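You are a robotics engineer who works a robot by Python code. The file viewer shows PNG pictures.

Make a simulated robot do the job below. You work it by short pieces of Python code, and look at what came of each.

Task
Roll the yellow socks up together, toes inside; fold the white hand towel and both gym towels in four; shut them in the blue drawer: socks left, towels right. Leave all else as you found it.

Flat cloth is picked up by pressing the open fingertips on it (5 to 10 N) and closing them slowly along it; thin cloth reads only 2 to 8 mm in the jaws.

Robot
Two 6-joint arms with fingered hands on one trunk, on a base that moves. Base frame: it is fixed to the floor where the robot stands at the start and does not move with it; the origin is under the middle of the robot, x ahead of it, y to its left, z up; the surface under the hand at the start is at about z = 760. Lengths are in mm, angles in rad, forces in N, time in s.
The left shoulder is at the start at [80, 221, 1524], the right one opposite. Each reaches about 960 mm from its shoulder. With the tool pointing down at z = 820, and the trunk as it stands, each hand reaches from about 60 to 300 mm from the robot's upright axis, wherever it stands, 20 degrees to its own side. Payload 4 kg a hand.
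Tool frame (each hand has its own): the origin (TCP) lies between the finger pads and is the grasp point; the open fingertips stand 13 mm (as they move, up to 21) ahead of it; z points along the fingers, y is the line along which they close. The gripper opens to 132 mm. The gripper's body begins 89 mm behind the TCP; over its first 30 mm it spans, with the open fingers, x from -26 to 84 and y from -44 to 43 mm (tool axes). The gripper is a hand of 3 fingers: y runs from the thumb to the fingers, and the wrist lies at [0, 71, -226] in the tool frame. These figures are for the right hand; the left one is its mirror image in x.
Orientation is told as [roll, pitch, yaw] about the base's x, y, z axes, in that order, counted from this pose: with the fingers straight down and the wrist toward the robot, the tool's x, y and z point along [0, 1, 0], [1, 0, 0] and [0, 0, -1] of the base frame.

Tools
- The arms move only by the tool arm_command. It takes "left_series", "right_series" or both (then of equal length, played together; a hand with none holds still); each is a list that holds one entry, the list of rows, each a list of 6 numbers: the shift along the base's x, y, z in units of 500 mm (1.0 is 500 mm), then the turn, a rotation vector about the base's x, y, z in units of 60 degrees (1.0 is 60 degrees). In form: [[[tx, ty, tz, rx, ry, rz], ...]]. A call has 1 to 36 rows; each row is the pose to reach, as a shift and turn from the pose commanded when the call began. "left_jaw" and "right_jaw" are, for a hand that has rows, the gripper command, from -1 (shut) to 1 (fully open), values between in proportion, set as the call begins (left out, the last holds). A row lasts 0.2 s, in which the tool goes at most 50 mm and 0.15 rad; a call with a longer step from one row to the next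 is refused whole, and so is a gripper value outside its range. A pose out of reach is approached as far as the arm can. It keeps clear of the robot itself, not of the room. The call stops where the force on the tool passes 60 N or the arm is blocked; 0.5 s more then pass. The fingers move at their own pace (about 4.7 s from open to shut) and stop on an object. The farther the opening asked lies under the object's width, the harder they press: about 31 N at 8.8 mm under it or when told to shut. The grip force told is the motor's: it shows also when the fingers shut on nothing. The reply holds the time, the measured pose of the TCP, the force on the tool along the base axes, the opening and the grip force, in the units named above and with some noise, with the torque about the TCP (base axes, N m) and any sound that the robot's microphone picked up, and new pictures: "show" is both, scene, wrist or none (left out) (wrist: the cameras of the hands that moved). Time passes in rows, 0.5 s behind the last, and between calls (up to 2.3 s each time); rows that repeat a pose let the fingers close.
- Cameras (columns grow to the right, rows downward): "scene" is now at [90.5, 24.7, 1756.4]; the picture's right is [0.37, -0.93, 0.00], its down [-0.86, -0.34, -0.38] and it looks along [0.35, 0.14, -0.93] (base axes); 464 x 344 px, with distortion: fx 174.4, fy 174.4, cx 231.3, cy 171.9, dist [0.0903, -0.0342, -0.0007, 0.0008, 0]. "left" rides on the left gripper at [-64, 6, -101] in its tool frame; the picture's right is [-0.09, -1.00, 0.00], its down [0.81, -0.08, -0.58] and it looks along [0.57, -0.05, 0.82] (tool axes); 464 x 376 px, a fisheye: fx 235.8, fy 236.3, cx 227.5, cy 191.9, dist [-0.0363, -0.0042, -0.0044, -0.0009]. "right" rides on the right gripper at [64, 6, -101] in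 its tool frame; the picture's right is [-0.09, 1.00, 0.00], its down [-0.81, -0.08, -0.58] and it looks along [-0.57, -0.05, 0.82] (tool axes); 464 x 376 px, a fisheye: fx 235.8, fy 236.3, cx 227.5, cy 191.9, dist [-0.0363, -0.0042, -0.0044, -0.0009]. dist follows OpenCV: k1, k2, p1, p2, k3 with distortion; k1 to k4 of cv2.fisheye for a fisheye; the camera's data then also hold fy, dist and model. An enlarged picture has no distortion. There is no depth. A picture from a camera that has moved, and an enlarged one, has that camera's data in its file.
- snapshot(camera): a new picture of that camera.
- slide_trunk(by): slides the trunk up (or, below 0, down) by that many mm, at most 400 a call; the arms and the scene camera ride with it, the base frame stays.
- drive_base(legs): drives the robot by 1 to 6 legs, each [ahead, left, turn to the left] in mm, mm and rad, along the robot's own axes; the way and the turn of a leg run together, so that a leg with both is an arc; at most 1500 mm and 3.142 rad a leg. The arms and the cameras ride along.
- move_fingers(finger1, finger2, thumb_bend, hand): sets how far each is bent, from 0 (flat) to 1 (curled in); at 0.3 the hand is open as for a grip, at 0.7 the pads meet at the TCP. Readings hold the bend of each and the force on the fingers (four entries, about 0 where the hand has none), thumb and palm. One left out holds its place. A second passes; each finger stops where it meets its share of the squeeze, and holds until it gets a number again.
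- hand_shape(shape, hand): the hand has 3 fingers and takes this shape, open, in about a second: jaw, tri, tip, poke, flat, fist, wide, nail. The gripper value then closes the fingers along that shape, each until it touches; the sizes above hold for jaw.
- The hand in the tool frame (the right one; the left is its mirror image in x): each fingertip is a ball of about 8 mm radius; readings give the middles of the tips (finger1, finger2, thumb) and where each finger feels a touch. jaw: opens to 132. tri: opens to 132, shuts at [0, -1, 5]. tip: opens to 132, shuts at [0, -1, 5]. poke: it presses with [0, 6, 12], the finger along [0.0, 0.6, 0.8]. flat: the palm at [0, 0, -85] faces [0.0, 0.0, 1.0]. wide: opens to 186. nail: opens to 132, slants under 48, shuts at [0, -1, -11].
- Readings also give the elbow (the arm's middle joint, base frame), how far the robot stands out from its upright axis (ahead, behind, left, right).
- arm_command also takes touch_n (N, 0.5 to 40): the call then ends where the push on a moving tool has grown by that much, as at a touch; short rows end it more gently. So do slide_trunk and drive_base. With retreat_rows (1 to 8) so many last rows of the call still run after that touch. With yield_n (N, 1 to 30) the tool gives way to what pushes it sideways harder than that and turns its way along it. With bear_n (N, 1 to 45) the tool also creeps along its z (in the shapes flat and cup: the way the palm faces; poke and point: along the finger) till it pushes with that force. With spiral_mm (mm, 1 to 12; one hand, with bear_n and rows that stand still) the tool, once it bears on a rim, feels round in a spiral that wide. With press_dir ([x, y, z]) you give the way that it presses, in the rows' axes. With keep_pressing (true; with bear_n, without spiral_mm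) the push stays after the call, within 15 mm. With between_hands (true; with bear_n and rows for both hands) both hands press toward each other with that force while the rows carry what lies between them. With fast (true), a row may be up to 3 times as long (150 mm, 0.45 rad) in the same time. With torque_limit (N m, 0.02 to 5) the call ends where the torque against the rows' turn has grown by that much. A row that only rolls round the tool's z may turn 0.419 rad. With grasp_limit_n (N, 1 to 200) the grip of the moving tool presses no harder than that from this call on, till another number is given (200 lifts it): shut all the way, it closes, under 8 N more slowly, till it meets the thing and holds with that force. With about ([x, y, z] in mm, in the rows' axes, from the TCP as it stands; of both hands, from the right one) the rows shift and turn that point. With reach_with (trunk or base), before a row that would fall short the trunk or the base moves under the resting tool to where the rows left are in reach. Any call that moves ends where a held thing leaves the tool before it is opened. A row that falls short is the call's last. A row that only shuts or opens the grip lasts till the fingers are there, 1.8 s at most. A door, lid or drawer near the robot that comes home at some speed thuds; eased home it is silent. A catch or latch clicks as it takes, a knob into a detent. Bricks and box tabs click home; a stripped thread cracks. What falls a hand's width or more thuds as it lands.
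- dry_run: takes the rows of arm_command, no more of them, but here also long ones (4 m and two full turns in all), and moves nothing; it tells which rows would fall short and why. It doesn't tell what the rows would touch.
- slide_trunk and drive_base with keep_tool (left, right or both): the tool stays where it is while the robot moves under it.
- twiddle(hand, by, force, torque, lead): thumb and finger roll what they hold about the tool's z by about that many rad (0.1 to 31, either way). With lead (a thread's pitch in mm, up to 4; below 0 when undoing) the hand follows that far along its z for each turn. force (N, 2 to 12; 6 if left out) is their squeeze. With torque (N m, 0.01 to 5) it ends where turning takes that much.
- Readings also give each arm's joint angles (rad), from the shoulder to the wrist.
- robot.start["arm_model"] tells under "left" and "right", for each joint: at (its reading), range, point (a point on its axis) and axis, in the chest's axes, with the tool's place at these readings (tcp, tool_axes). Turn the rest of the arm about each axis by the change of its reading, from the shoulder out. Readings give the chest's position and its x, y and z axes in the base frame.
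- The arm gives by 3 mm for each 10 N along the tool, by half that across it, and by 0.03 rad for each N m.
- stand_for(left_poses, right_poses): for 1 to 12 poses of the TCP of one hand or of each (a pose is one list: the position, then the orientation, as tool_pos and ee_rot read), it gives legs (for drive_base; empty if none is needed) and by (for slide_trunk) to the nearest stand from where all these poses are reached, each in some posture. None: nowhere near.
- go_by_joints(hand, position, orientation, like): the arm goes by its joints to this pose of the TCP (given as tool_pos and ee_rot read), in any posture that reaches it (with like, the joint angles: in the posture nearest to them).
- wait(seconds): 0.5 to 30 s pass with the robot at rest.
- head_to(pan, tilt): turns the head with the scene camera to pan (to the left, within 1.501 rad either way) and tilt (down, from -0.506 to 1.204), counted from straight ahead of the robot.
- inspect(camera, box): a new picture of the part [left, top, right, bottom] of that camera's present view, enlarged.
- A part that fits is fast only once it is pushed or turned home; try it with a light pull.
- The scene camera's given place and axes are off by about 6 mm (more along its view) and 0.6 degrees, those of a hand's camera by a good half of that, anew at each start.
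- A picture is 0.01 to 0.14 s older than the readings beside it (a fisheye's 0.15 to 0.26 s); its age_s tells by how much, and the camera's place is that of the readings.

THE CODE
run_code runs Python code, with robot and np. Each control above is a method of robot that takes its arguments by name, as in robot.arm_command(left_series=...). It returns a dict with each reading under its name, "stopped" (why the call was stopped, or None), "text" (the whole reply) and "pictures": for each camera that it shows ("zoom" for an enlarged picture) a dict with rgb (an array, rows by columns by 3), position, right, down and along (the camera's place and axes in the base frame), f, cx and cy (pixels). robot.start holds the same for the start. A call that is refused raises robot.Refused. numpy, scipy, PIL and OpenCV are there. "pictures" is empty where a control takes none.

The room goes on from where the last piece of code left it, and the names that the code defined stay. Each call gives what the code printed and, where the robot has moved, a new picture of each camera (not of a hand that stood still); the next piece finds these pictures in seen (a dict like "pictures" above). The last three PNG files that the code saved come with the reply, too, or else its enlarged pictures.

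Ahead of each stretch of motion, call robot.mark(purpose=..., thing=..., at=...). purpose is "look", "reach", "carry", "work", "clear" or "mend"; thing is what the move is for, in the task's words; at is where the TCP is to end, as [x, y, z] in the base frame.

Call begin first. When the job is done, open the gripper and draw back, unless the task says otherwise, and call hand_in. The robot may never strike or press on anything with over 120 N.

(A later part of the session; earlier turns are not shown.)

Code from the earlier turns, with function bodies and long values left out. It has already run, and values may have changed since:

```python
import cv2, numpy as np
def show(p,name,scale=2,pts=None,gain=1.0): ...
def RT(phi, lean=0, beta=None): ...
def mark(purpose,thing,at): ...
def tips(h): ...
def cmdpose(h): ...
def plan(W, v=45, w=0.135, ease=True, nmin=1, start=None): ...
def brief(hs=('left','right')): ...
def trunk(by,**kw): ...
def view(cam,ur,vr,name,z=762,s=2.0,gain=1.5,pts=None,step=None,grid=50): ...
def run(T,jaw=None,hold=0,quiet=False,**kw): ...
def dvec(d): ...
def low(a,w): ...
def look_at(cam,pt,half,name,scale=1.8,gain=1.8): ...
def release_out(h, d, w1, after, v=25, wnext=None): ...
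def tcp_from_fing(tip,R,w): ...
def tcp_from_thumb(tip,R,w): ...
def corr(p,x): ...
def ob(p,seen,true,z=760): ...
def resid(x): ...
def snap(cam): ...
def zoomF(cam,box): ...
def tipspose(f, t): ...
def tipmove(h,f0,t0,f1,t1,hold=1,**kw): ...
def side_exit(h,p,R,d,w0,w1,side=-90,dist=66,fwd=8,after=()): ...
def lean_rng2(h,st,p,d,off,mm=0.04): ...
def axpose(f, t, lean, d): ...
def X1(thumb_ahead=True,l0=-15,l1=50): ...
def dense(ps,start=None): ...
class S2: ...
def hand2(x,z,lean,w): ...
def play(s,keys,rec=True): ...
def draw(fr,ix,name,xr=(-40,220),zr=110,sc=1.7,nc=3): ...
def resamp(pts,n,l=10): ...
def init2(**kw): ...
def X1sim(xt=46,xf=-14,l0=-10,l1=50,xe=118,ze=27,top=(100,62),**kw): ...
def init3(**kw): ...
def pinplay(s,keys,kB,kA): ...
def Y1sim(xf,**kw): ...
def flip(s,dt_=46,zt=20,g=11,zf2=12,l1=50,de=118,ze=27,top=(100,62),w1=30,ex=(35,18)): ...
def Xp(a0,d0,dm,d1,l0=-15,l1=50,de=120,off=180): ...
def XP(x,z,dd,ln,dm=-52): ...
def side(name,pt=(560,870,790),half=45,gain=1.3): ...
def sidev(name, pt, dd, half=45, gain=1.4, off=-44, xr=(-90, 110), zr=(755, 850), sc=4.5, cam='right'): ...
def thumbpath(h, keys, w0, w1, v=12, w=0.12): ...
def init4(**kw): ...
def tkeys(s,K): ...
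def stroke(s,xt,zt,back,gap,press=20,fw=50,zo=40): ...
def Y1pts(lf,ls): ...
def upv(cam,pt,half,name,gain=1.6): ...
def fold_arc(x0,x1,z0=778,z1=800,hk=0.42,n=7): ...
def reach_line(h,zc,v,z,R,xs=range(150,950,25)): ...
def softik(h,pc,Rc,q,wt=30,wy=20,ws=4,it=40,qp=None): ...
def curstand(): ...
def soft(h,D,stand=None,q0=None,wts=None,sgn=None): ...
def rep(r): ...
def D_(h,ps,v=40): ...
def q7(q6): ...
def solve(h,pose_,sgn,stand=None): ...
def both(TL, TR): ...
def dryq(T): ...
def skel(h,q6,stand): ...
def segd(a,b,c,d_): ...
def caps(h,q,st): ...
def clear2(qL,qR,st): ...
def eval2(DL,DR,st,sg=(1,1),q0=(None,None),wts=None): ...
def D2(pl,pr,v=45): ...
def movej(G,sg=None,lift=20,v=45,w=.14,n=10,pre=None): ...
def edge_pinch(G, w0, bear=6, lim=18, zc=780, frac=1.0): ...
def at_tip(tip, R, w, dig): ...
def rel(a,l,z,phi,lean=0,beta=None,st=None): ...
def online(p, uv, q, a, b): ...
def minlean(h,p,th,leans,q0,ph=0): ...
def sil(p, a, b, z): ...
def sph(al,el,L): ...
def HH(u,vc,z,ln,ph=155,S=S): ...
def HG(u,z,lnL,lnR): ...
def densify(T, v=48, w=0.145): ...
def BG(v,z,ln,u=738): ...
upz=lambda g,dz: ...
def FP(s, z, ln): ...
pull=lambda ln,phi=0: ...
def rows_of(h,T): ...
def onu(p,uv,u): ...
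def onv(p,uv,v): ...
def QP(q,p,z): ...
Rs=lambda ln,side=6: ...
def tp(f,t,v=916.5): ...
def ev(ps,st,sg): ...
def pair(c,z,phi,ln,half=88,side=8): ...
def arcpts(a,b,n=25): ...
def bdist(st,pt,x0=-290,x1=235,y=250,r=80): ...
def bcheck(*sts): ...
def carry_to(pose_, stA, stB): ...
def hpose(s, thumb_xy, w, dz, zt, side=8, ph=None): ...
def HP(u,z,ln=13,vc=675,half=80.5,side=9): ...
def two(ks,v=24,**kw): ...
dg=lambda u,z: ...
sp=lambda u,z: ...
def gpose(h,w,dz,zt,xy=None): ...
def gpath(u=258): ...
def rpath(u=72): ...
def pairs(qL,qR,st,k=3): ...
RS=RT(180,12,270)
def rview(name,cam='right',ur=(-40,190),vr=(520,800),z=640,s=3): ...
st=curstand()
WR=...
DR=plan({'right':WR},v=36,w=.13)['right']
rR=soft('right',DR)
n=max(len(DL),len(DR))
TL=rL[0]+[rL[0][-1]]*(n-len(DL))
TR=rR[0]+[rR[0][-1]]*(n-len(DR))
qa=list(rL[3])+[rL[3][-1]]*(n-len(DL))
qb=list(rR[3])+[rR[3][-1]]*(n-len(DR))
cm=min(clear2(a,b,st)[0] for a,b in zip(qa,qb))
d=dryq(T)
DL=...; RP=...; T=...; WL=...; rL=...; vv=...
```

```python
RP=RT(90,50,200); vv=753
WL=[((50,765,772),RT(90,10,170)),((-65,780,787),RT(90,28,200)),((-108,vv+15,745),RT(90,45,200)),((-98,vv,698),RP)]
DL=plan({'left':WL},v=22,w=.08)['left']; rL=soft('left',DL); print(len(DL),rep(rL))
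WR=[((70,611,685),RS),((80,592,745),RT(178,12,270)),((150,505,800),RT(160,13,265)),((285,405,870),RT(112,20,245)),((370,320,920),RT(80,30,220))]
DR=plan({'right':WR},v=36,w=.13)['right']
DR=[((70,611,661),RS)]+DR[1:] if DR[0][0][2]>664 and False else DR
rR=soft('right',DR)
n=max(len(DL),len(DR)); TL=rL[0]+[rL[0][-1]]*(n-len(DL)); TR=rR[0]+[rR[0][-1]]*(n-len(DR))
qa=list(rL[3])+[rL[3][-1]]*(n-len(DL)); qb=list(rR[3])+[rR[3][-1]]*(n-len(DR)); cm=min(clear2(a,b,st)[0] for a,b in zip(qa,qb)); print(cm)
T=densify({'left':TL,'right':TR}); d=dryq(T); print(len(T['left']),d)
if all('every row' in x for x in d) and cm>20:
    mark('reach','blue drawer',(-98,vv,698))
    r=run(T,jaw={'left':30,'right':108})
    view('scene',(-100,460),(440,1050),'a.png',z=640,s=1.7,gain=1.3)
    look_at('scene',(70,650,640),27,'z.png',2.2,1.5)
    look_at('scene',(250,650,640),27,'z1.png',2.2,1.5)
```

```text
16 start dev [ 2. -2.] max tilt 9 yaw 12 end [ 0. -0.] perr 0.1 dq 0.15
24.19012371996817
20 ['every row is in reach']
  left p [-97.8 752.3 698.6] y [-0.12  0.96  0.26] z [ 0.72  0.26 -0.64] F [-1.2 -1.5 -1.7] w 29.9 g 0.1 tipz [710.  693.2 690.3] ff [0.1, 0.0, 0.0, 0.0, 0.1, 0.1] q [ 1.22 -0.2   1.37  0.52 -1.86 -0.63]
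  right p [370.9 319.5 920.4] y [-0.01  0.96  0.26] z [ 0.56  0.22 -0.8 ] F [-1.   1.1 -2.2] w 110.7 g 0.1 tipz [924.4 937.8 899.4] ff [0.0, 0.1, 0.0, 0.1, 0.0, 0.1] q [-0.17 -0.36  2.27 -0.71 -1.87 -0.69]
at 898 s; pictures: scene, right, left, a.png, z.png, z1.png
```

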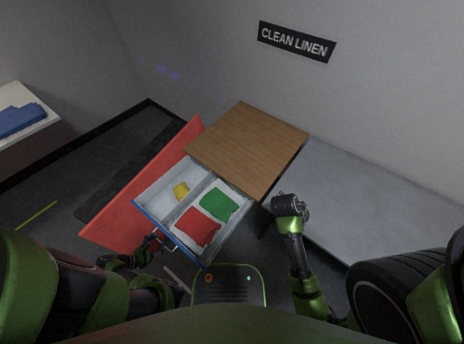

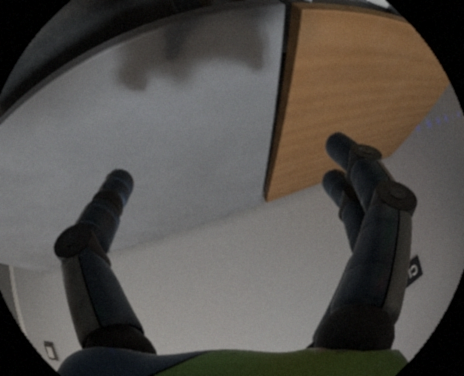

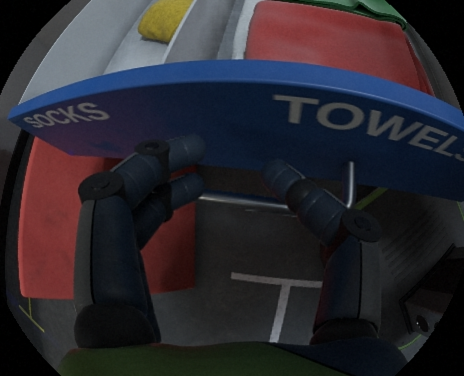

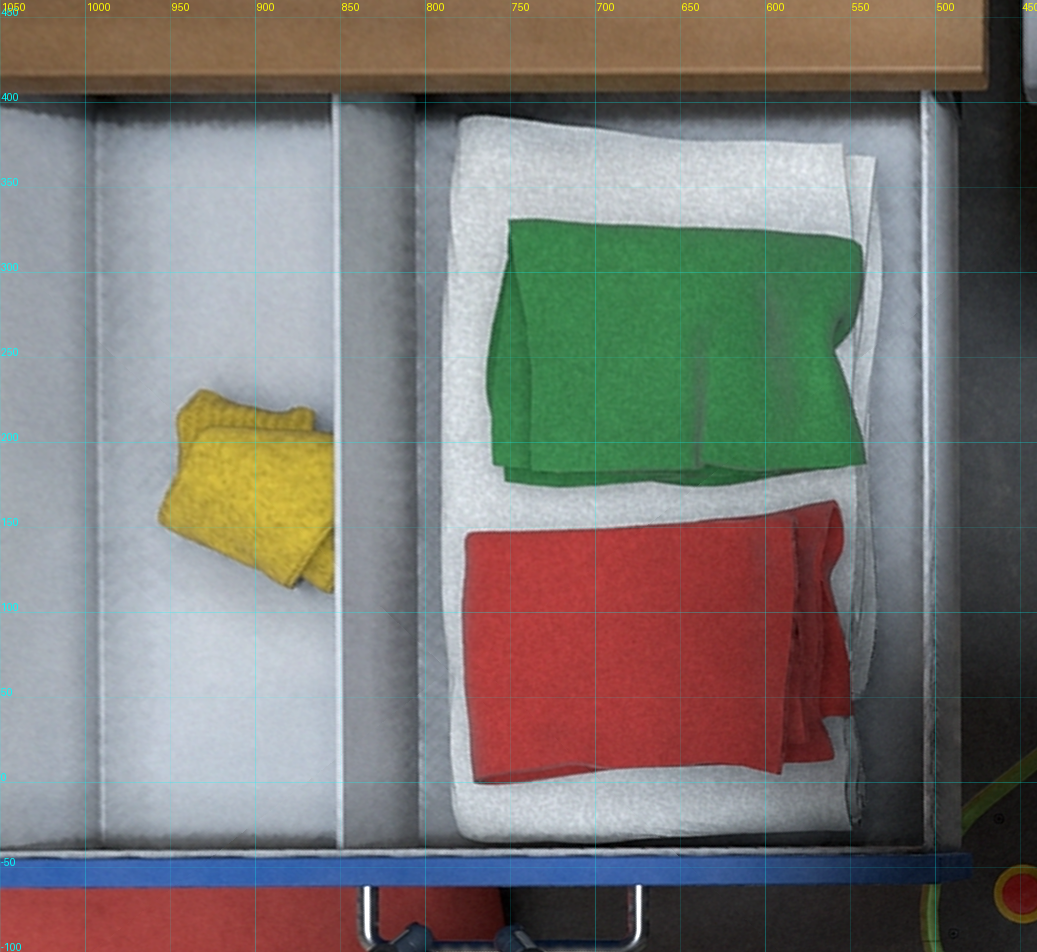

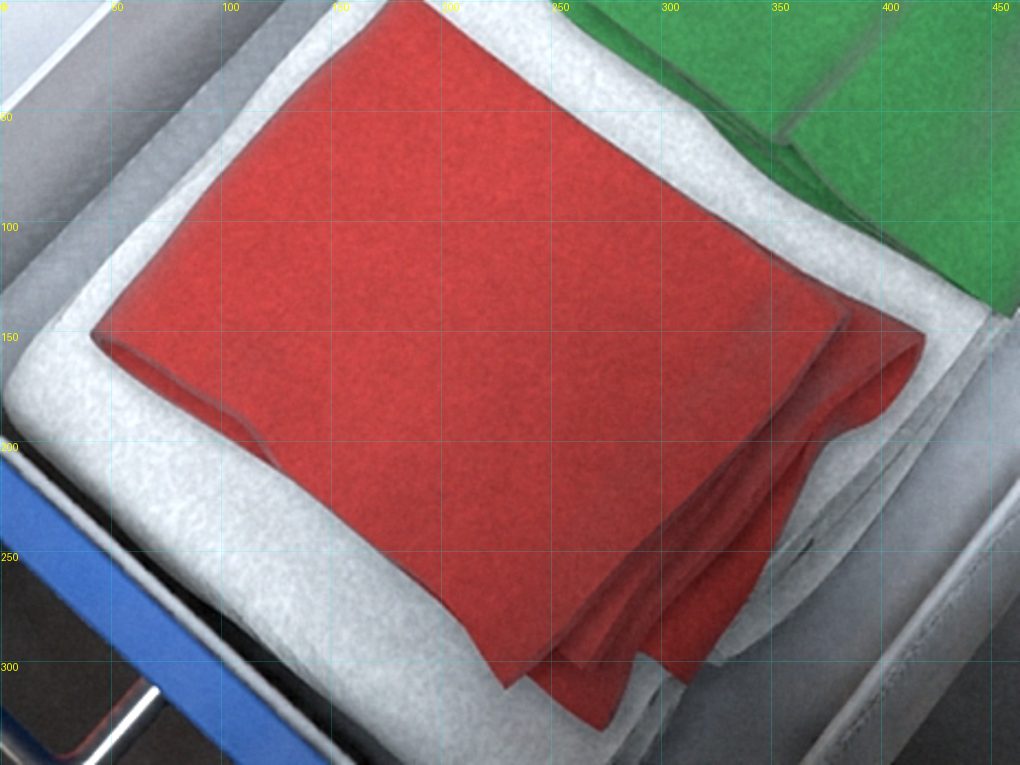

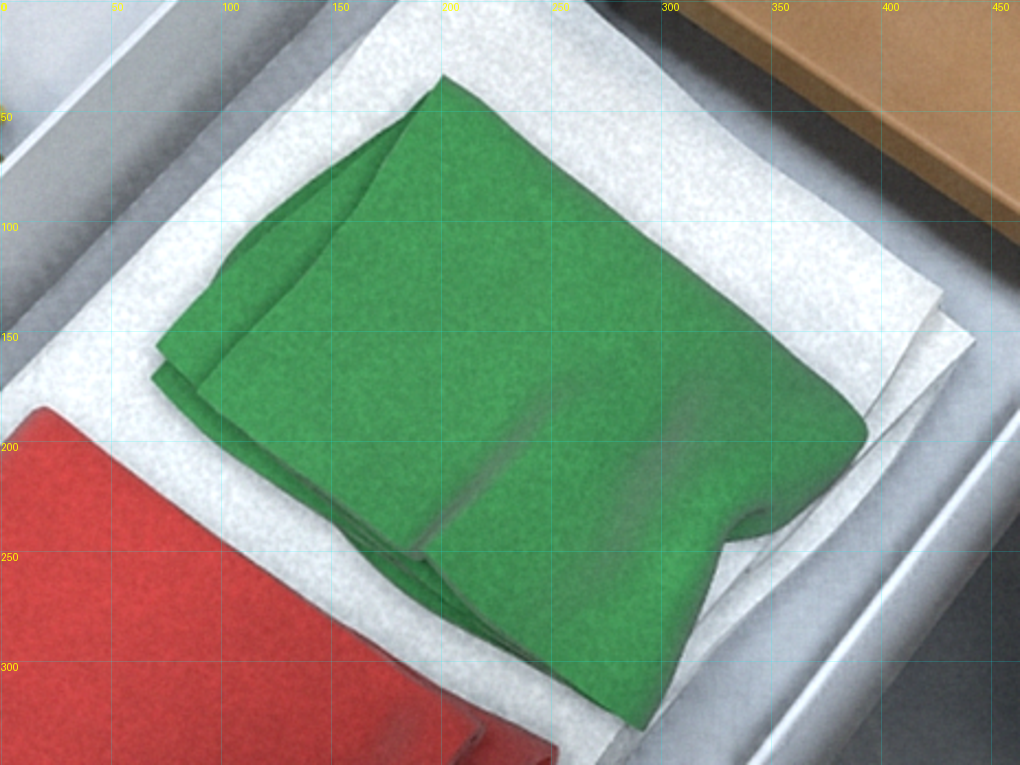

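```python
look_at('scene',(175,900,640),14,'z.png',2.0,1.4)
p0,_=cmdpose('left')
steps=[8,8,7,7,10,16,22,28]+[32]*7+[27,22,16,10,6]
us=p0[0]+np.cumsum(steps); print(us[-1])
D=[(np.array([u,753,698.]),RP) for u in us]
rl=soft('left',D); print(rep(rl)); T=densify({'left':rl[0]}); d=dryq(T); print(d)
if all('every row' in x for x in d):
    mark('work','blue drawer',(351,753,698))
    r=run(T,hold=1)
    show(snap('scene'),'s.png',2.2,gain=1.3)
    show(snap('left'),'l.png',2,gain=1.6)
```

```text
313.0
start dev [0. 0.] max tilt 0 yaw 0 end [ 0. -0.] perr 0.0 dq 0.12
['every row is in reach']
  note: ['left_touch: [[-15.8, 23.4, 14.7], -, -]']
  left p [313.  753.  698.2] y [-0.12  0.96  0.26] z [ 0.72  0.27 -0.64] F [-5.3 -0.5 -1.4] w 29.6 g 0.0 tipz [709.7 692.4 689.9] ff [4.0, 0.1, 0.1, 0.1, 0.0, 0.0] q [-0.01  0.24  0.87  0.98 -1.02  0.12]
at 902 s; pictures: scene, left, z.png, s.png, l.png
```

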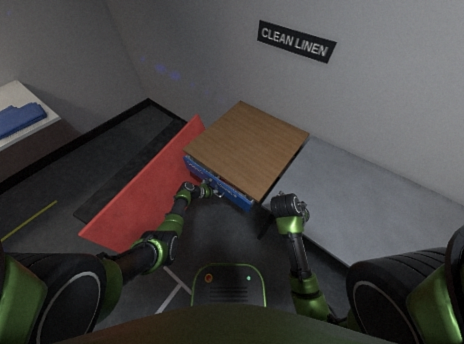

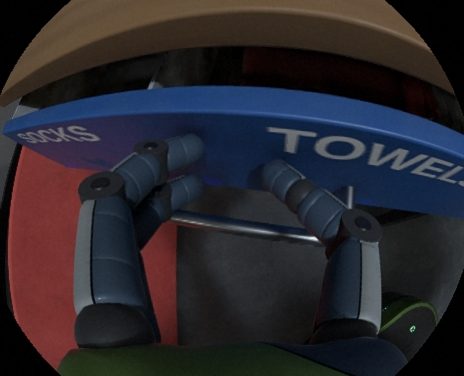

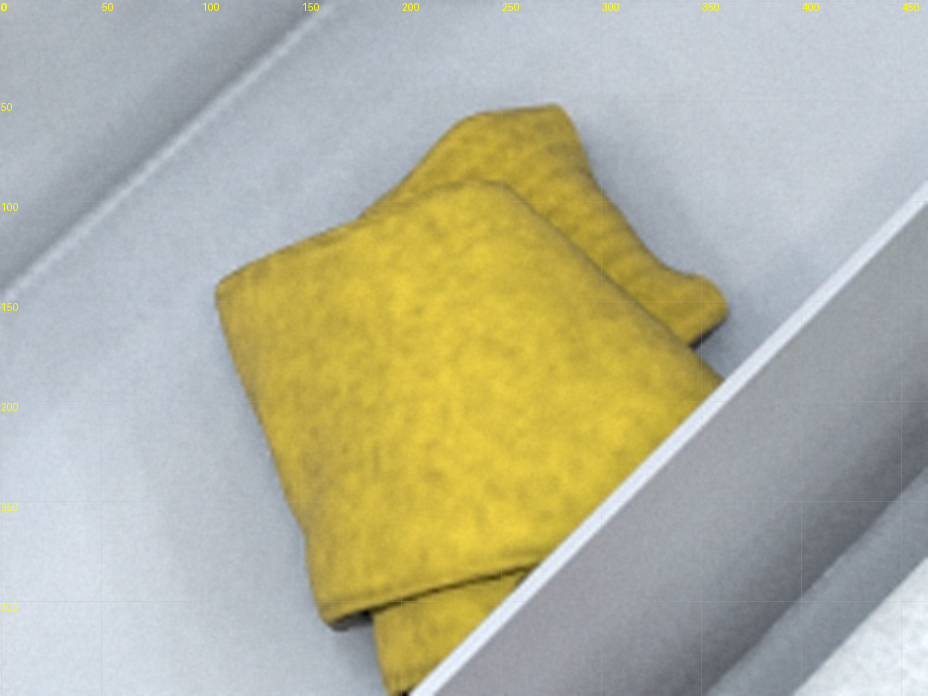

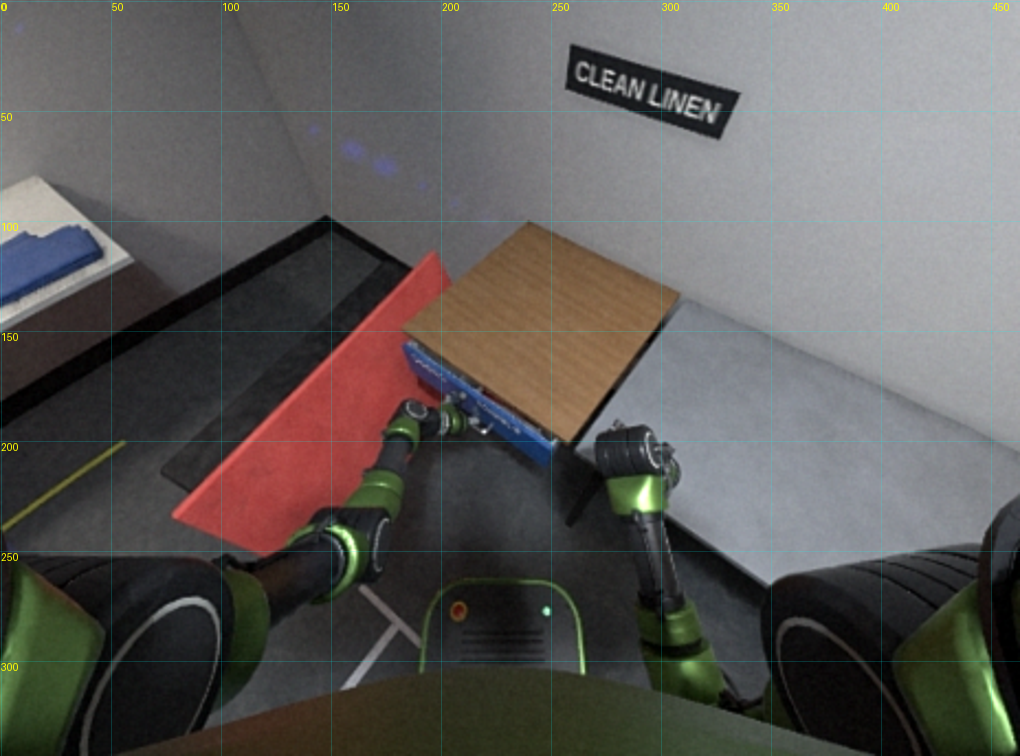

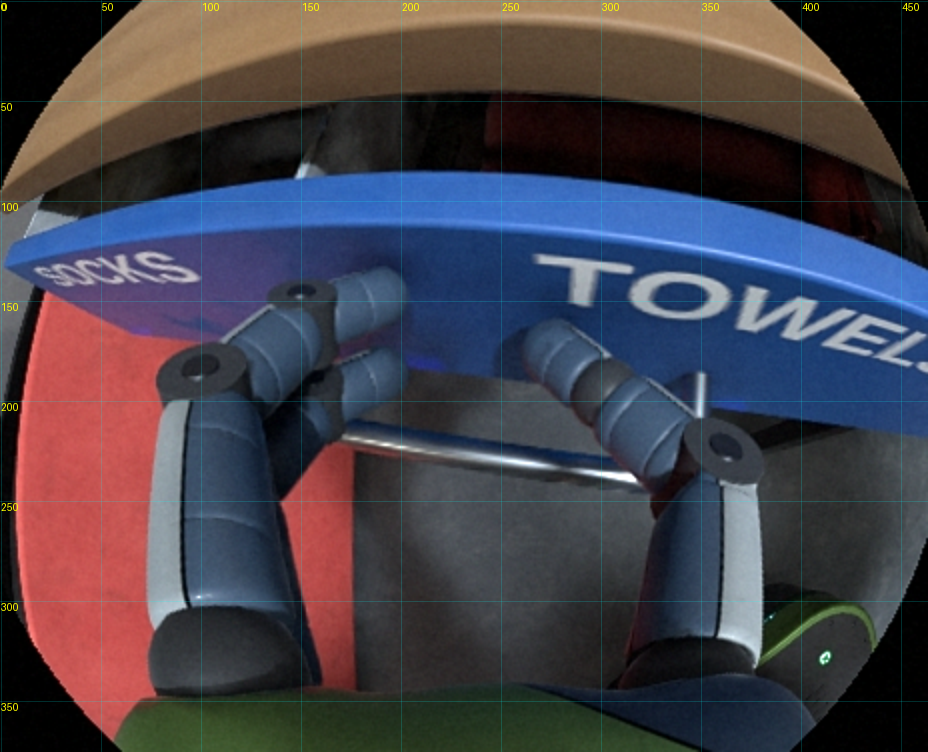

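```python
D=plan({'left':[((364,753,698),RP)]},v=3.6,ease=False)['left']; rl=soft('left',D); print(rep(rl))
r=run({'left':rl[0]},touch_n=9.0)
print([l for l in r['text'].split('\n') if 'sound' in l or 'heard' in l or 'click' in l])
print(tips('left'))
show(snap('left'),'l.png',2,gain=1.6)
look_at('scene',(370,753,700),55,'z.png',2.0,1.5)
```

```text
start dev [ 0. -0.] max tilt 0 yaw 0 end [ 0. -0.] perr 0.0 dq 0.03
  note: ['left_touch: [[-15.7, 23.3, 15.4], -, -]', 'heard: thud', "stopped in row 15 (left hand): the force on the tool changed by as much as was asked; the commanded pose now lies on the row's line, as far along as the tool got"]
  STOPPED stopped in row 15 (left hand): the force on the tool changed by as much as was asked; the commanded pose now lies on the row's line, as far along as the tool got
  left p [351.6 751.9 696.3] y [-0.12  0.96  0.26] z [ 0.72  0.27 -0.64] F [-6.4 -1.7 -0.1] w 29.6 g 0.0 tipz [707.4 690.4 688. ] ff [5.1, 0.1, 0.0, 0.0, 0.0, 0.1] q [-0.07  0.37  0.66  1.03 -0.94  0.08]
['heard: thud']
[[360.7  775.45 707.44]
 [344.13 776.45 690.44]
 [358.43 729.79 687.98]]
at 905 s; pictures: scene, left, l.png, z.png
```

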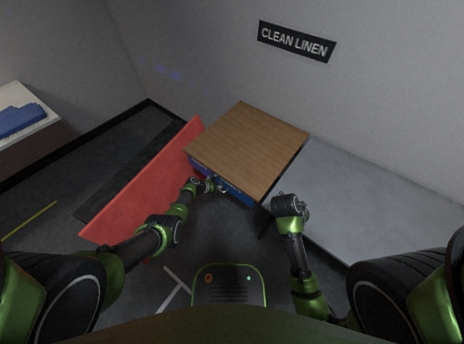

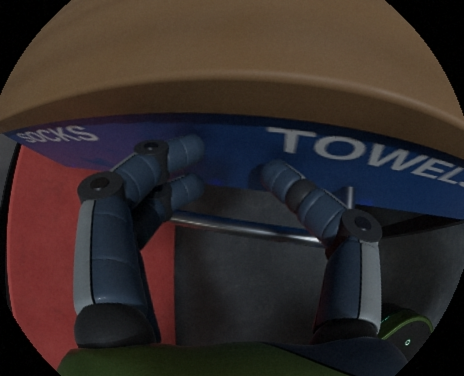

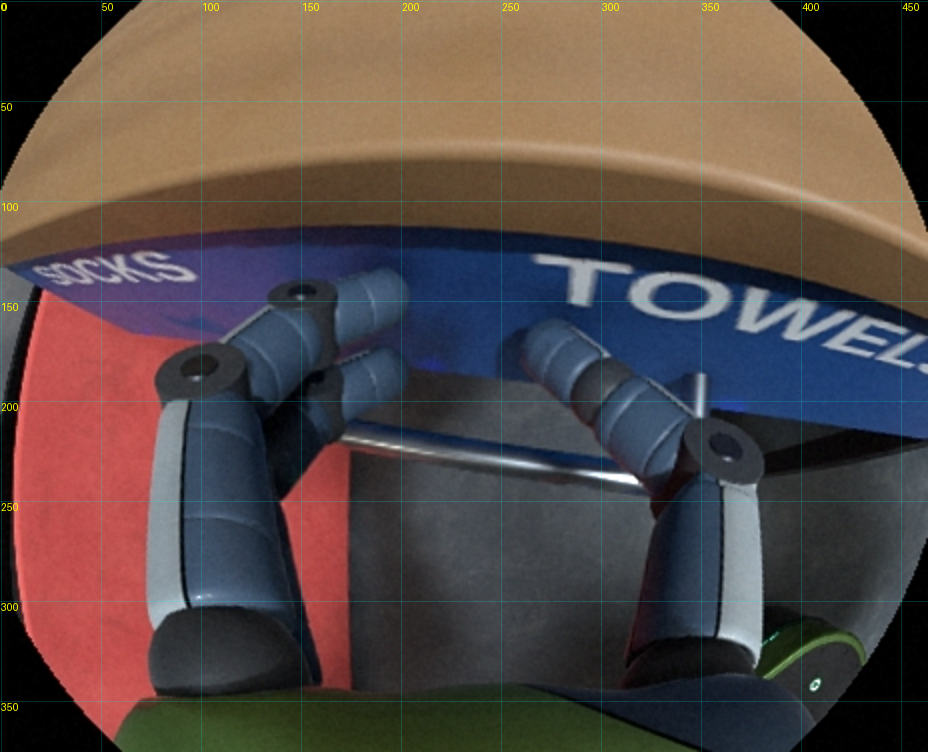

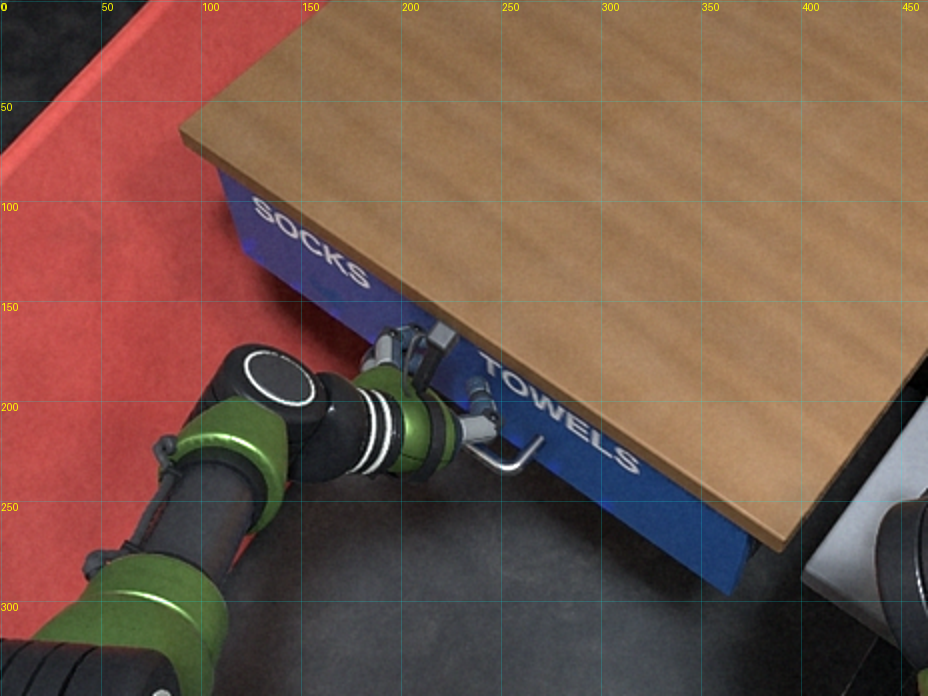

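```python
D=plan({'left':[((295,750,705),RP),((170,735,790),RT(85,40,205))]},v=32,w=.1)['left']; rl=soft('left',D); print(rep(rl))
T=densify({'left':rl[0]}); d=dryq(T); print(d)
if all('every row' in x for x in d):
    mark('clear','blue drawer',(170,735,790))
    r=run(T,jaw={'left':110},hold=2)
    show(snap('scene'),'s.png',2.2,gain=1.4)
    look_at('scene',(370,753,680),55,'z.png',2.0,1.5)
    show(snap('left'),'l.png',2,gain=1.8)
```

```text
start dev [0. 0.] max tilt 0 yaw 0 end [0. 0.] perr 0.0 dq 0.18
['every row is in reach']
  note: ['left_mean force: [-0.97, -1.54, -1.04]', 'right_mean force: [-0.92, 1.24, -2.53]']
  left p [170.  735.4 791.8] y [-0.01  0.95  0.32] z [ 0.58  0.27 -0.77] F [-0.8 -1.4 -1.3] w 109.7 g 0.0 tipz [815.2 800.7 767.8] ff [0.0, 0.0, 0.0, 0.1, 0.0, 0.0] q [ 0.14 -0.15  1.72  0.65 -1.54  0.45]
at 908 s; pictures: scene, left, s.png, z.png, l.png
```

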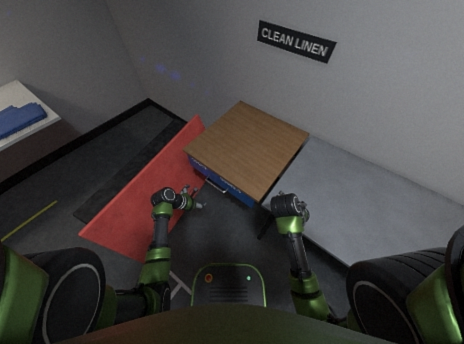

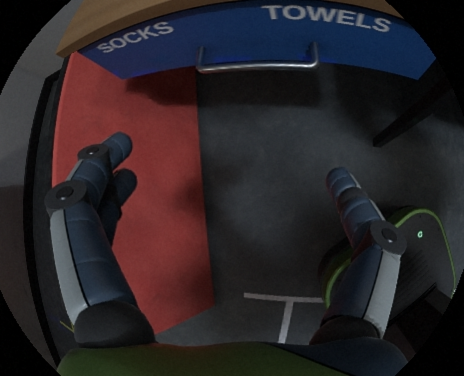

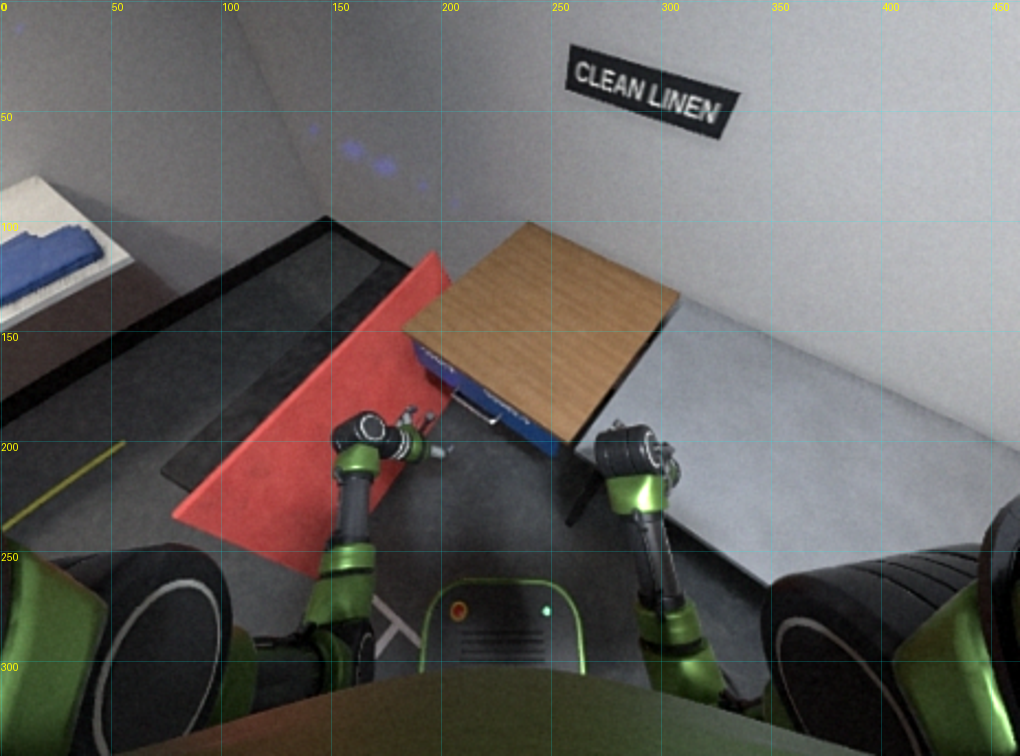

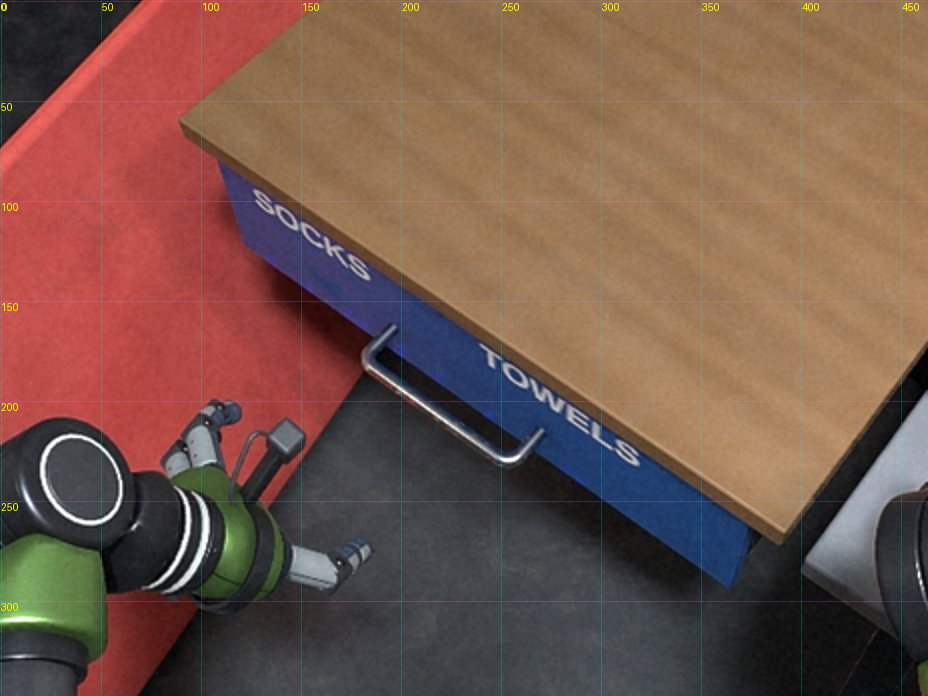

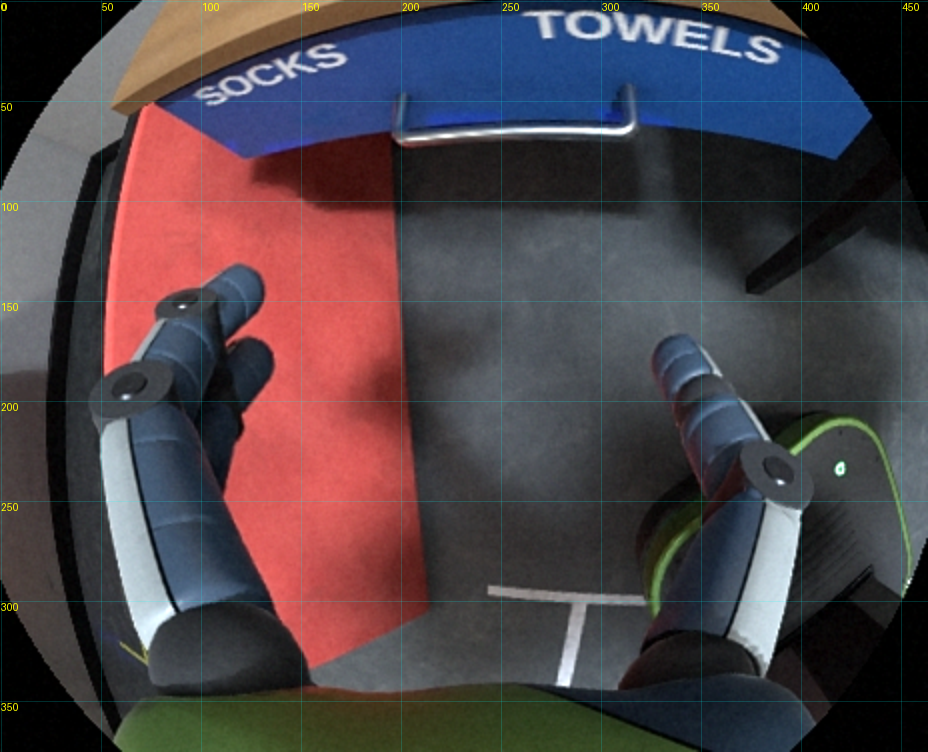

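```python
view('scene',(250,450),(440,1080),'a.png',z=640,s=1.7,gain=1.4)
view('left',(250,450),(600,900),'b.png',z=640,s=2.5,gain=1.6)
brief()
```

```text
left p [170.  735.4 791.8] y [-0.01  0.95  0.32] z [ 0.58  0.27 -0.77] F [-0.8 -1.4 -1.3] w 109.7 g 0.0 tipz [815.2 800.7 767.8] ff [0.0, 0.0, 0.0, 0.1, 0.0, 0.0] q [ 0.14 -0.15  1.72  0.65 -1.54  0.45]
  right p [371.3 319.7 920.3] y [-0.01  0.96  0.26] z [ 0.56  0.22 -0.8 ] F [-0.7  1.3 -2.6] w 110.7 g 0.1 tipz [924.3 937.7 899.3] ff [0.0, 0.0, 0.0, 0.0, 0.0, 0.1] q [-0.17 -0.36  2.27 -0.71 -1.87 -0.69]
at 908 s; pictures: a.png, b.png
```

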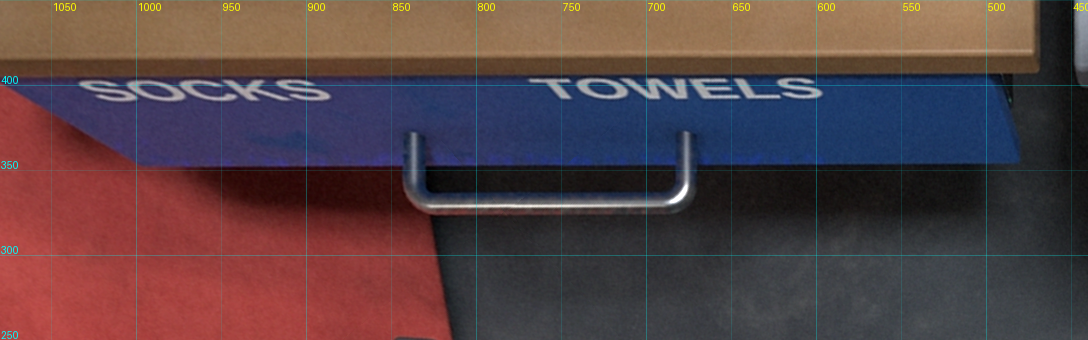

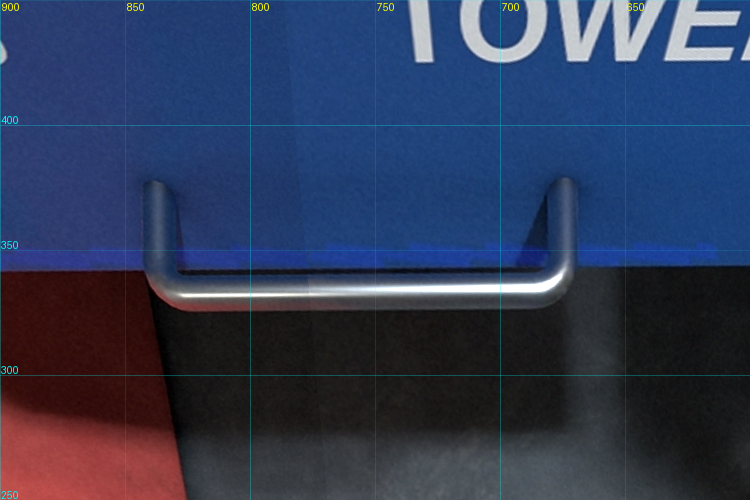

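Request:
hand_in()

```text
Handed in.
```

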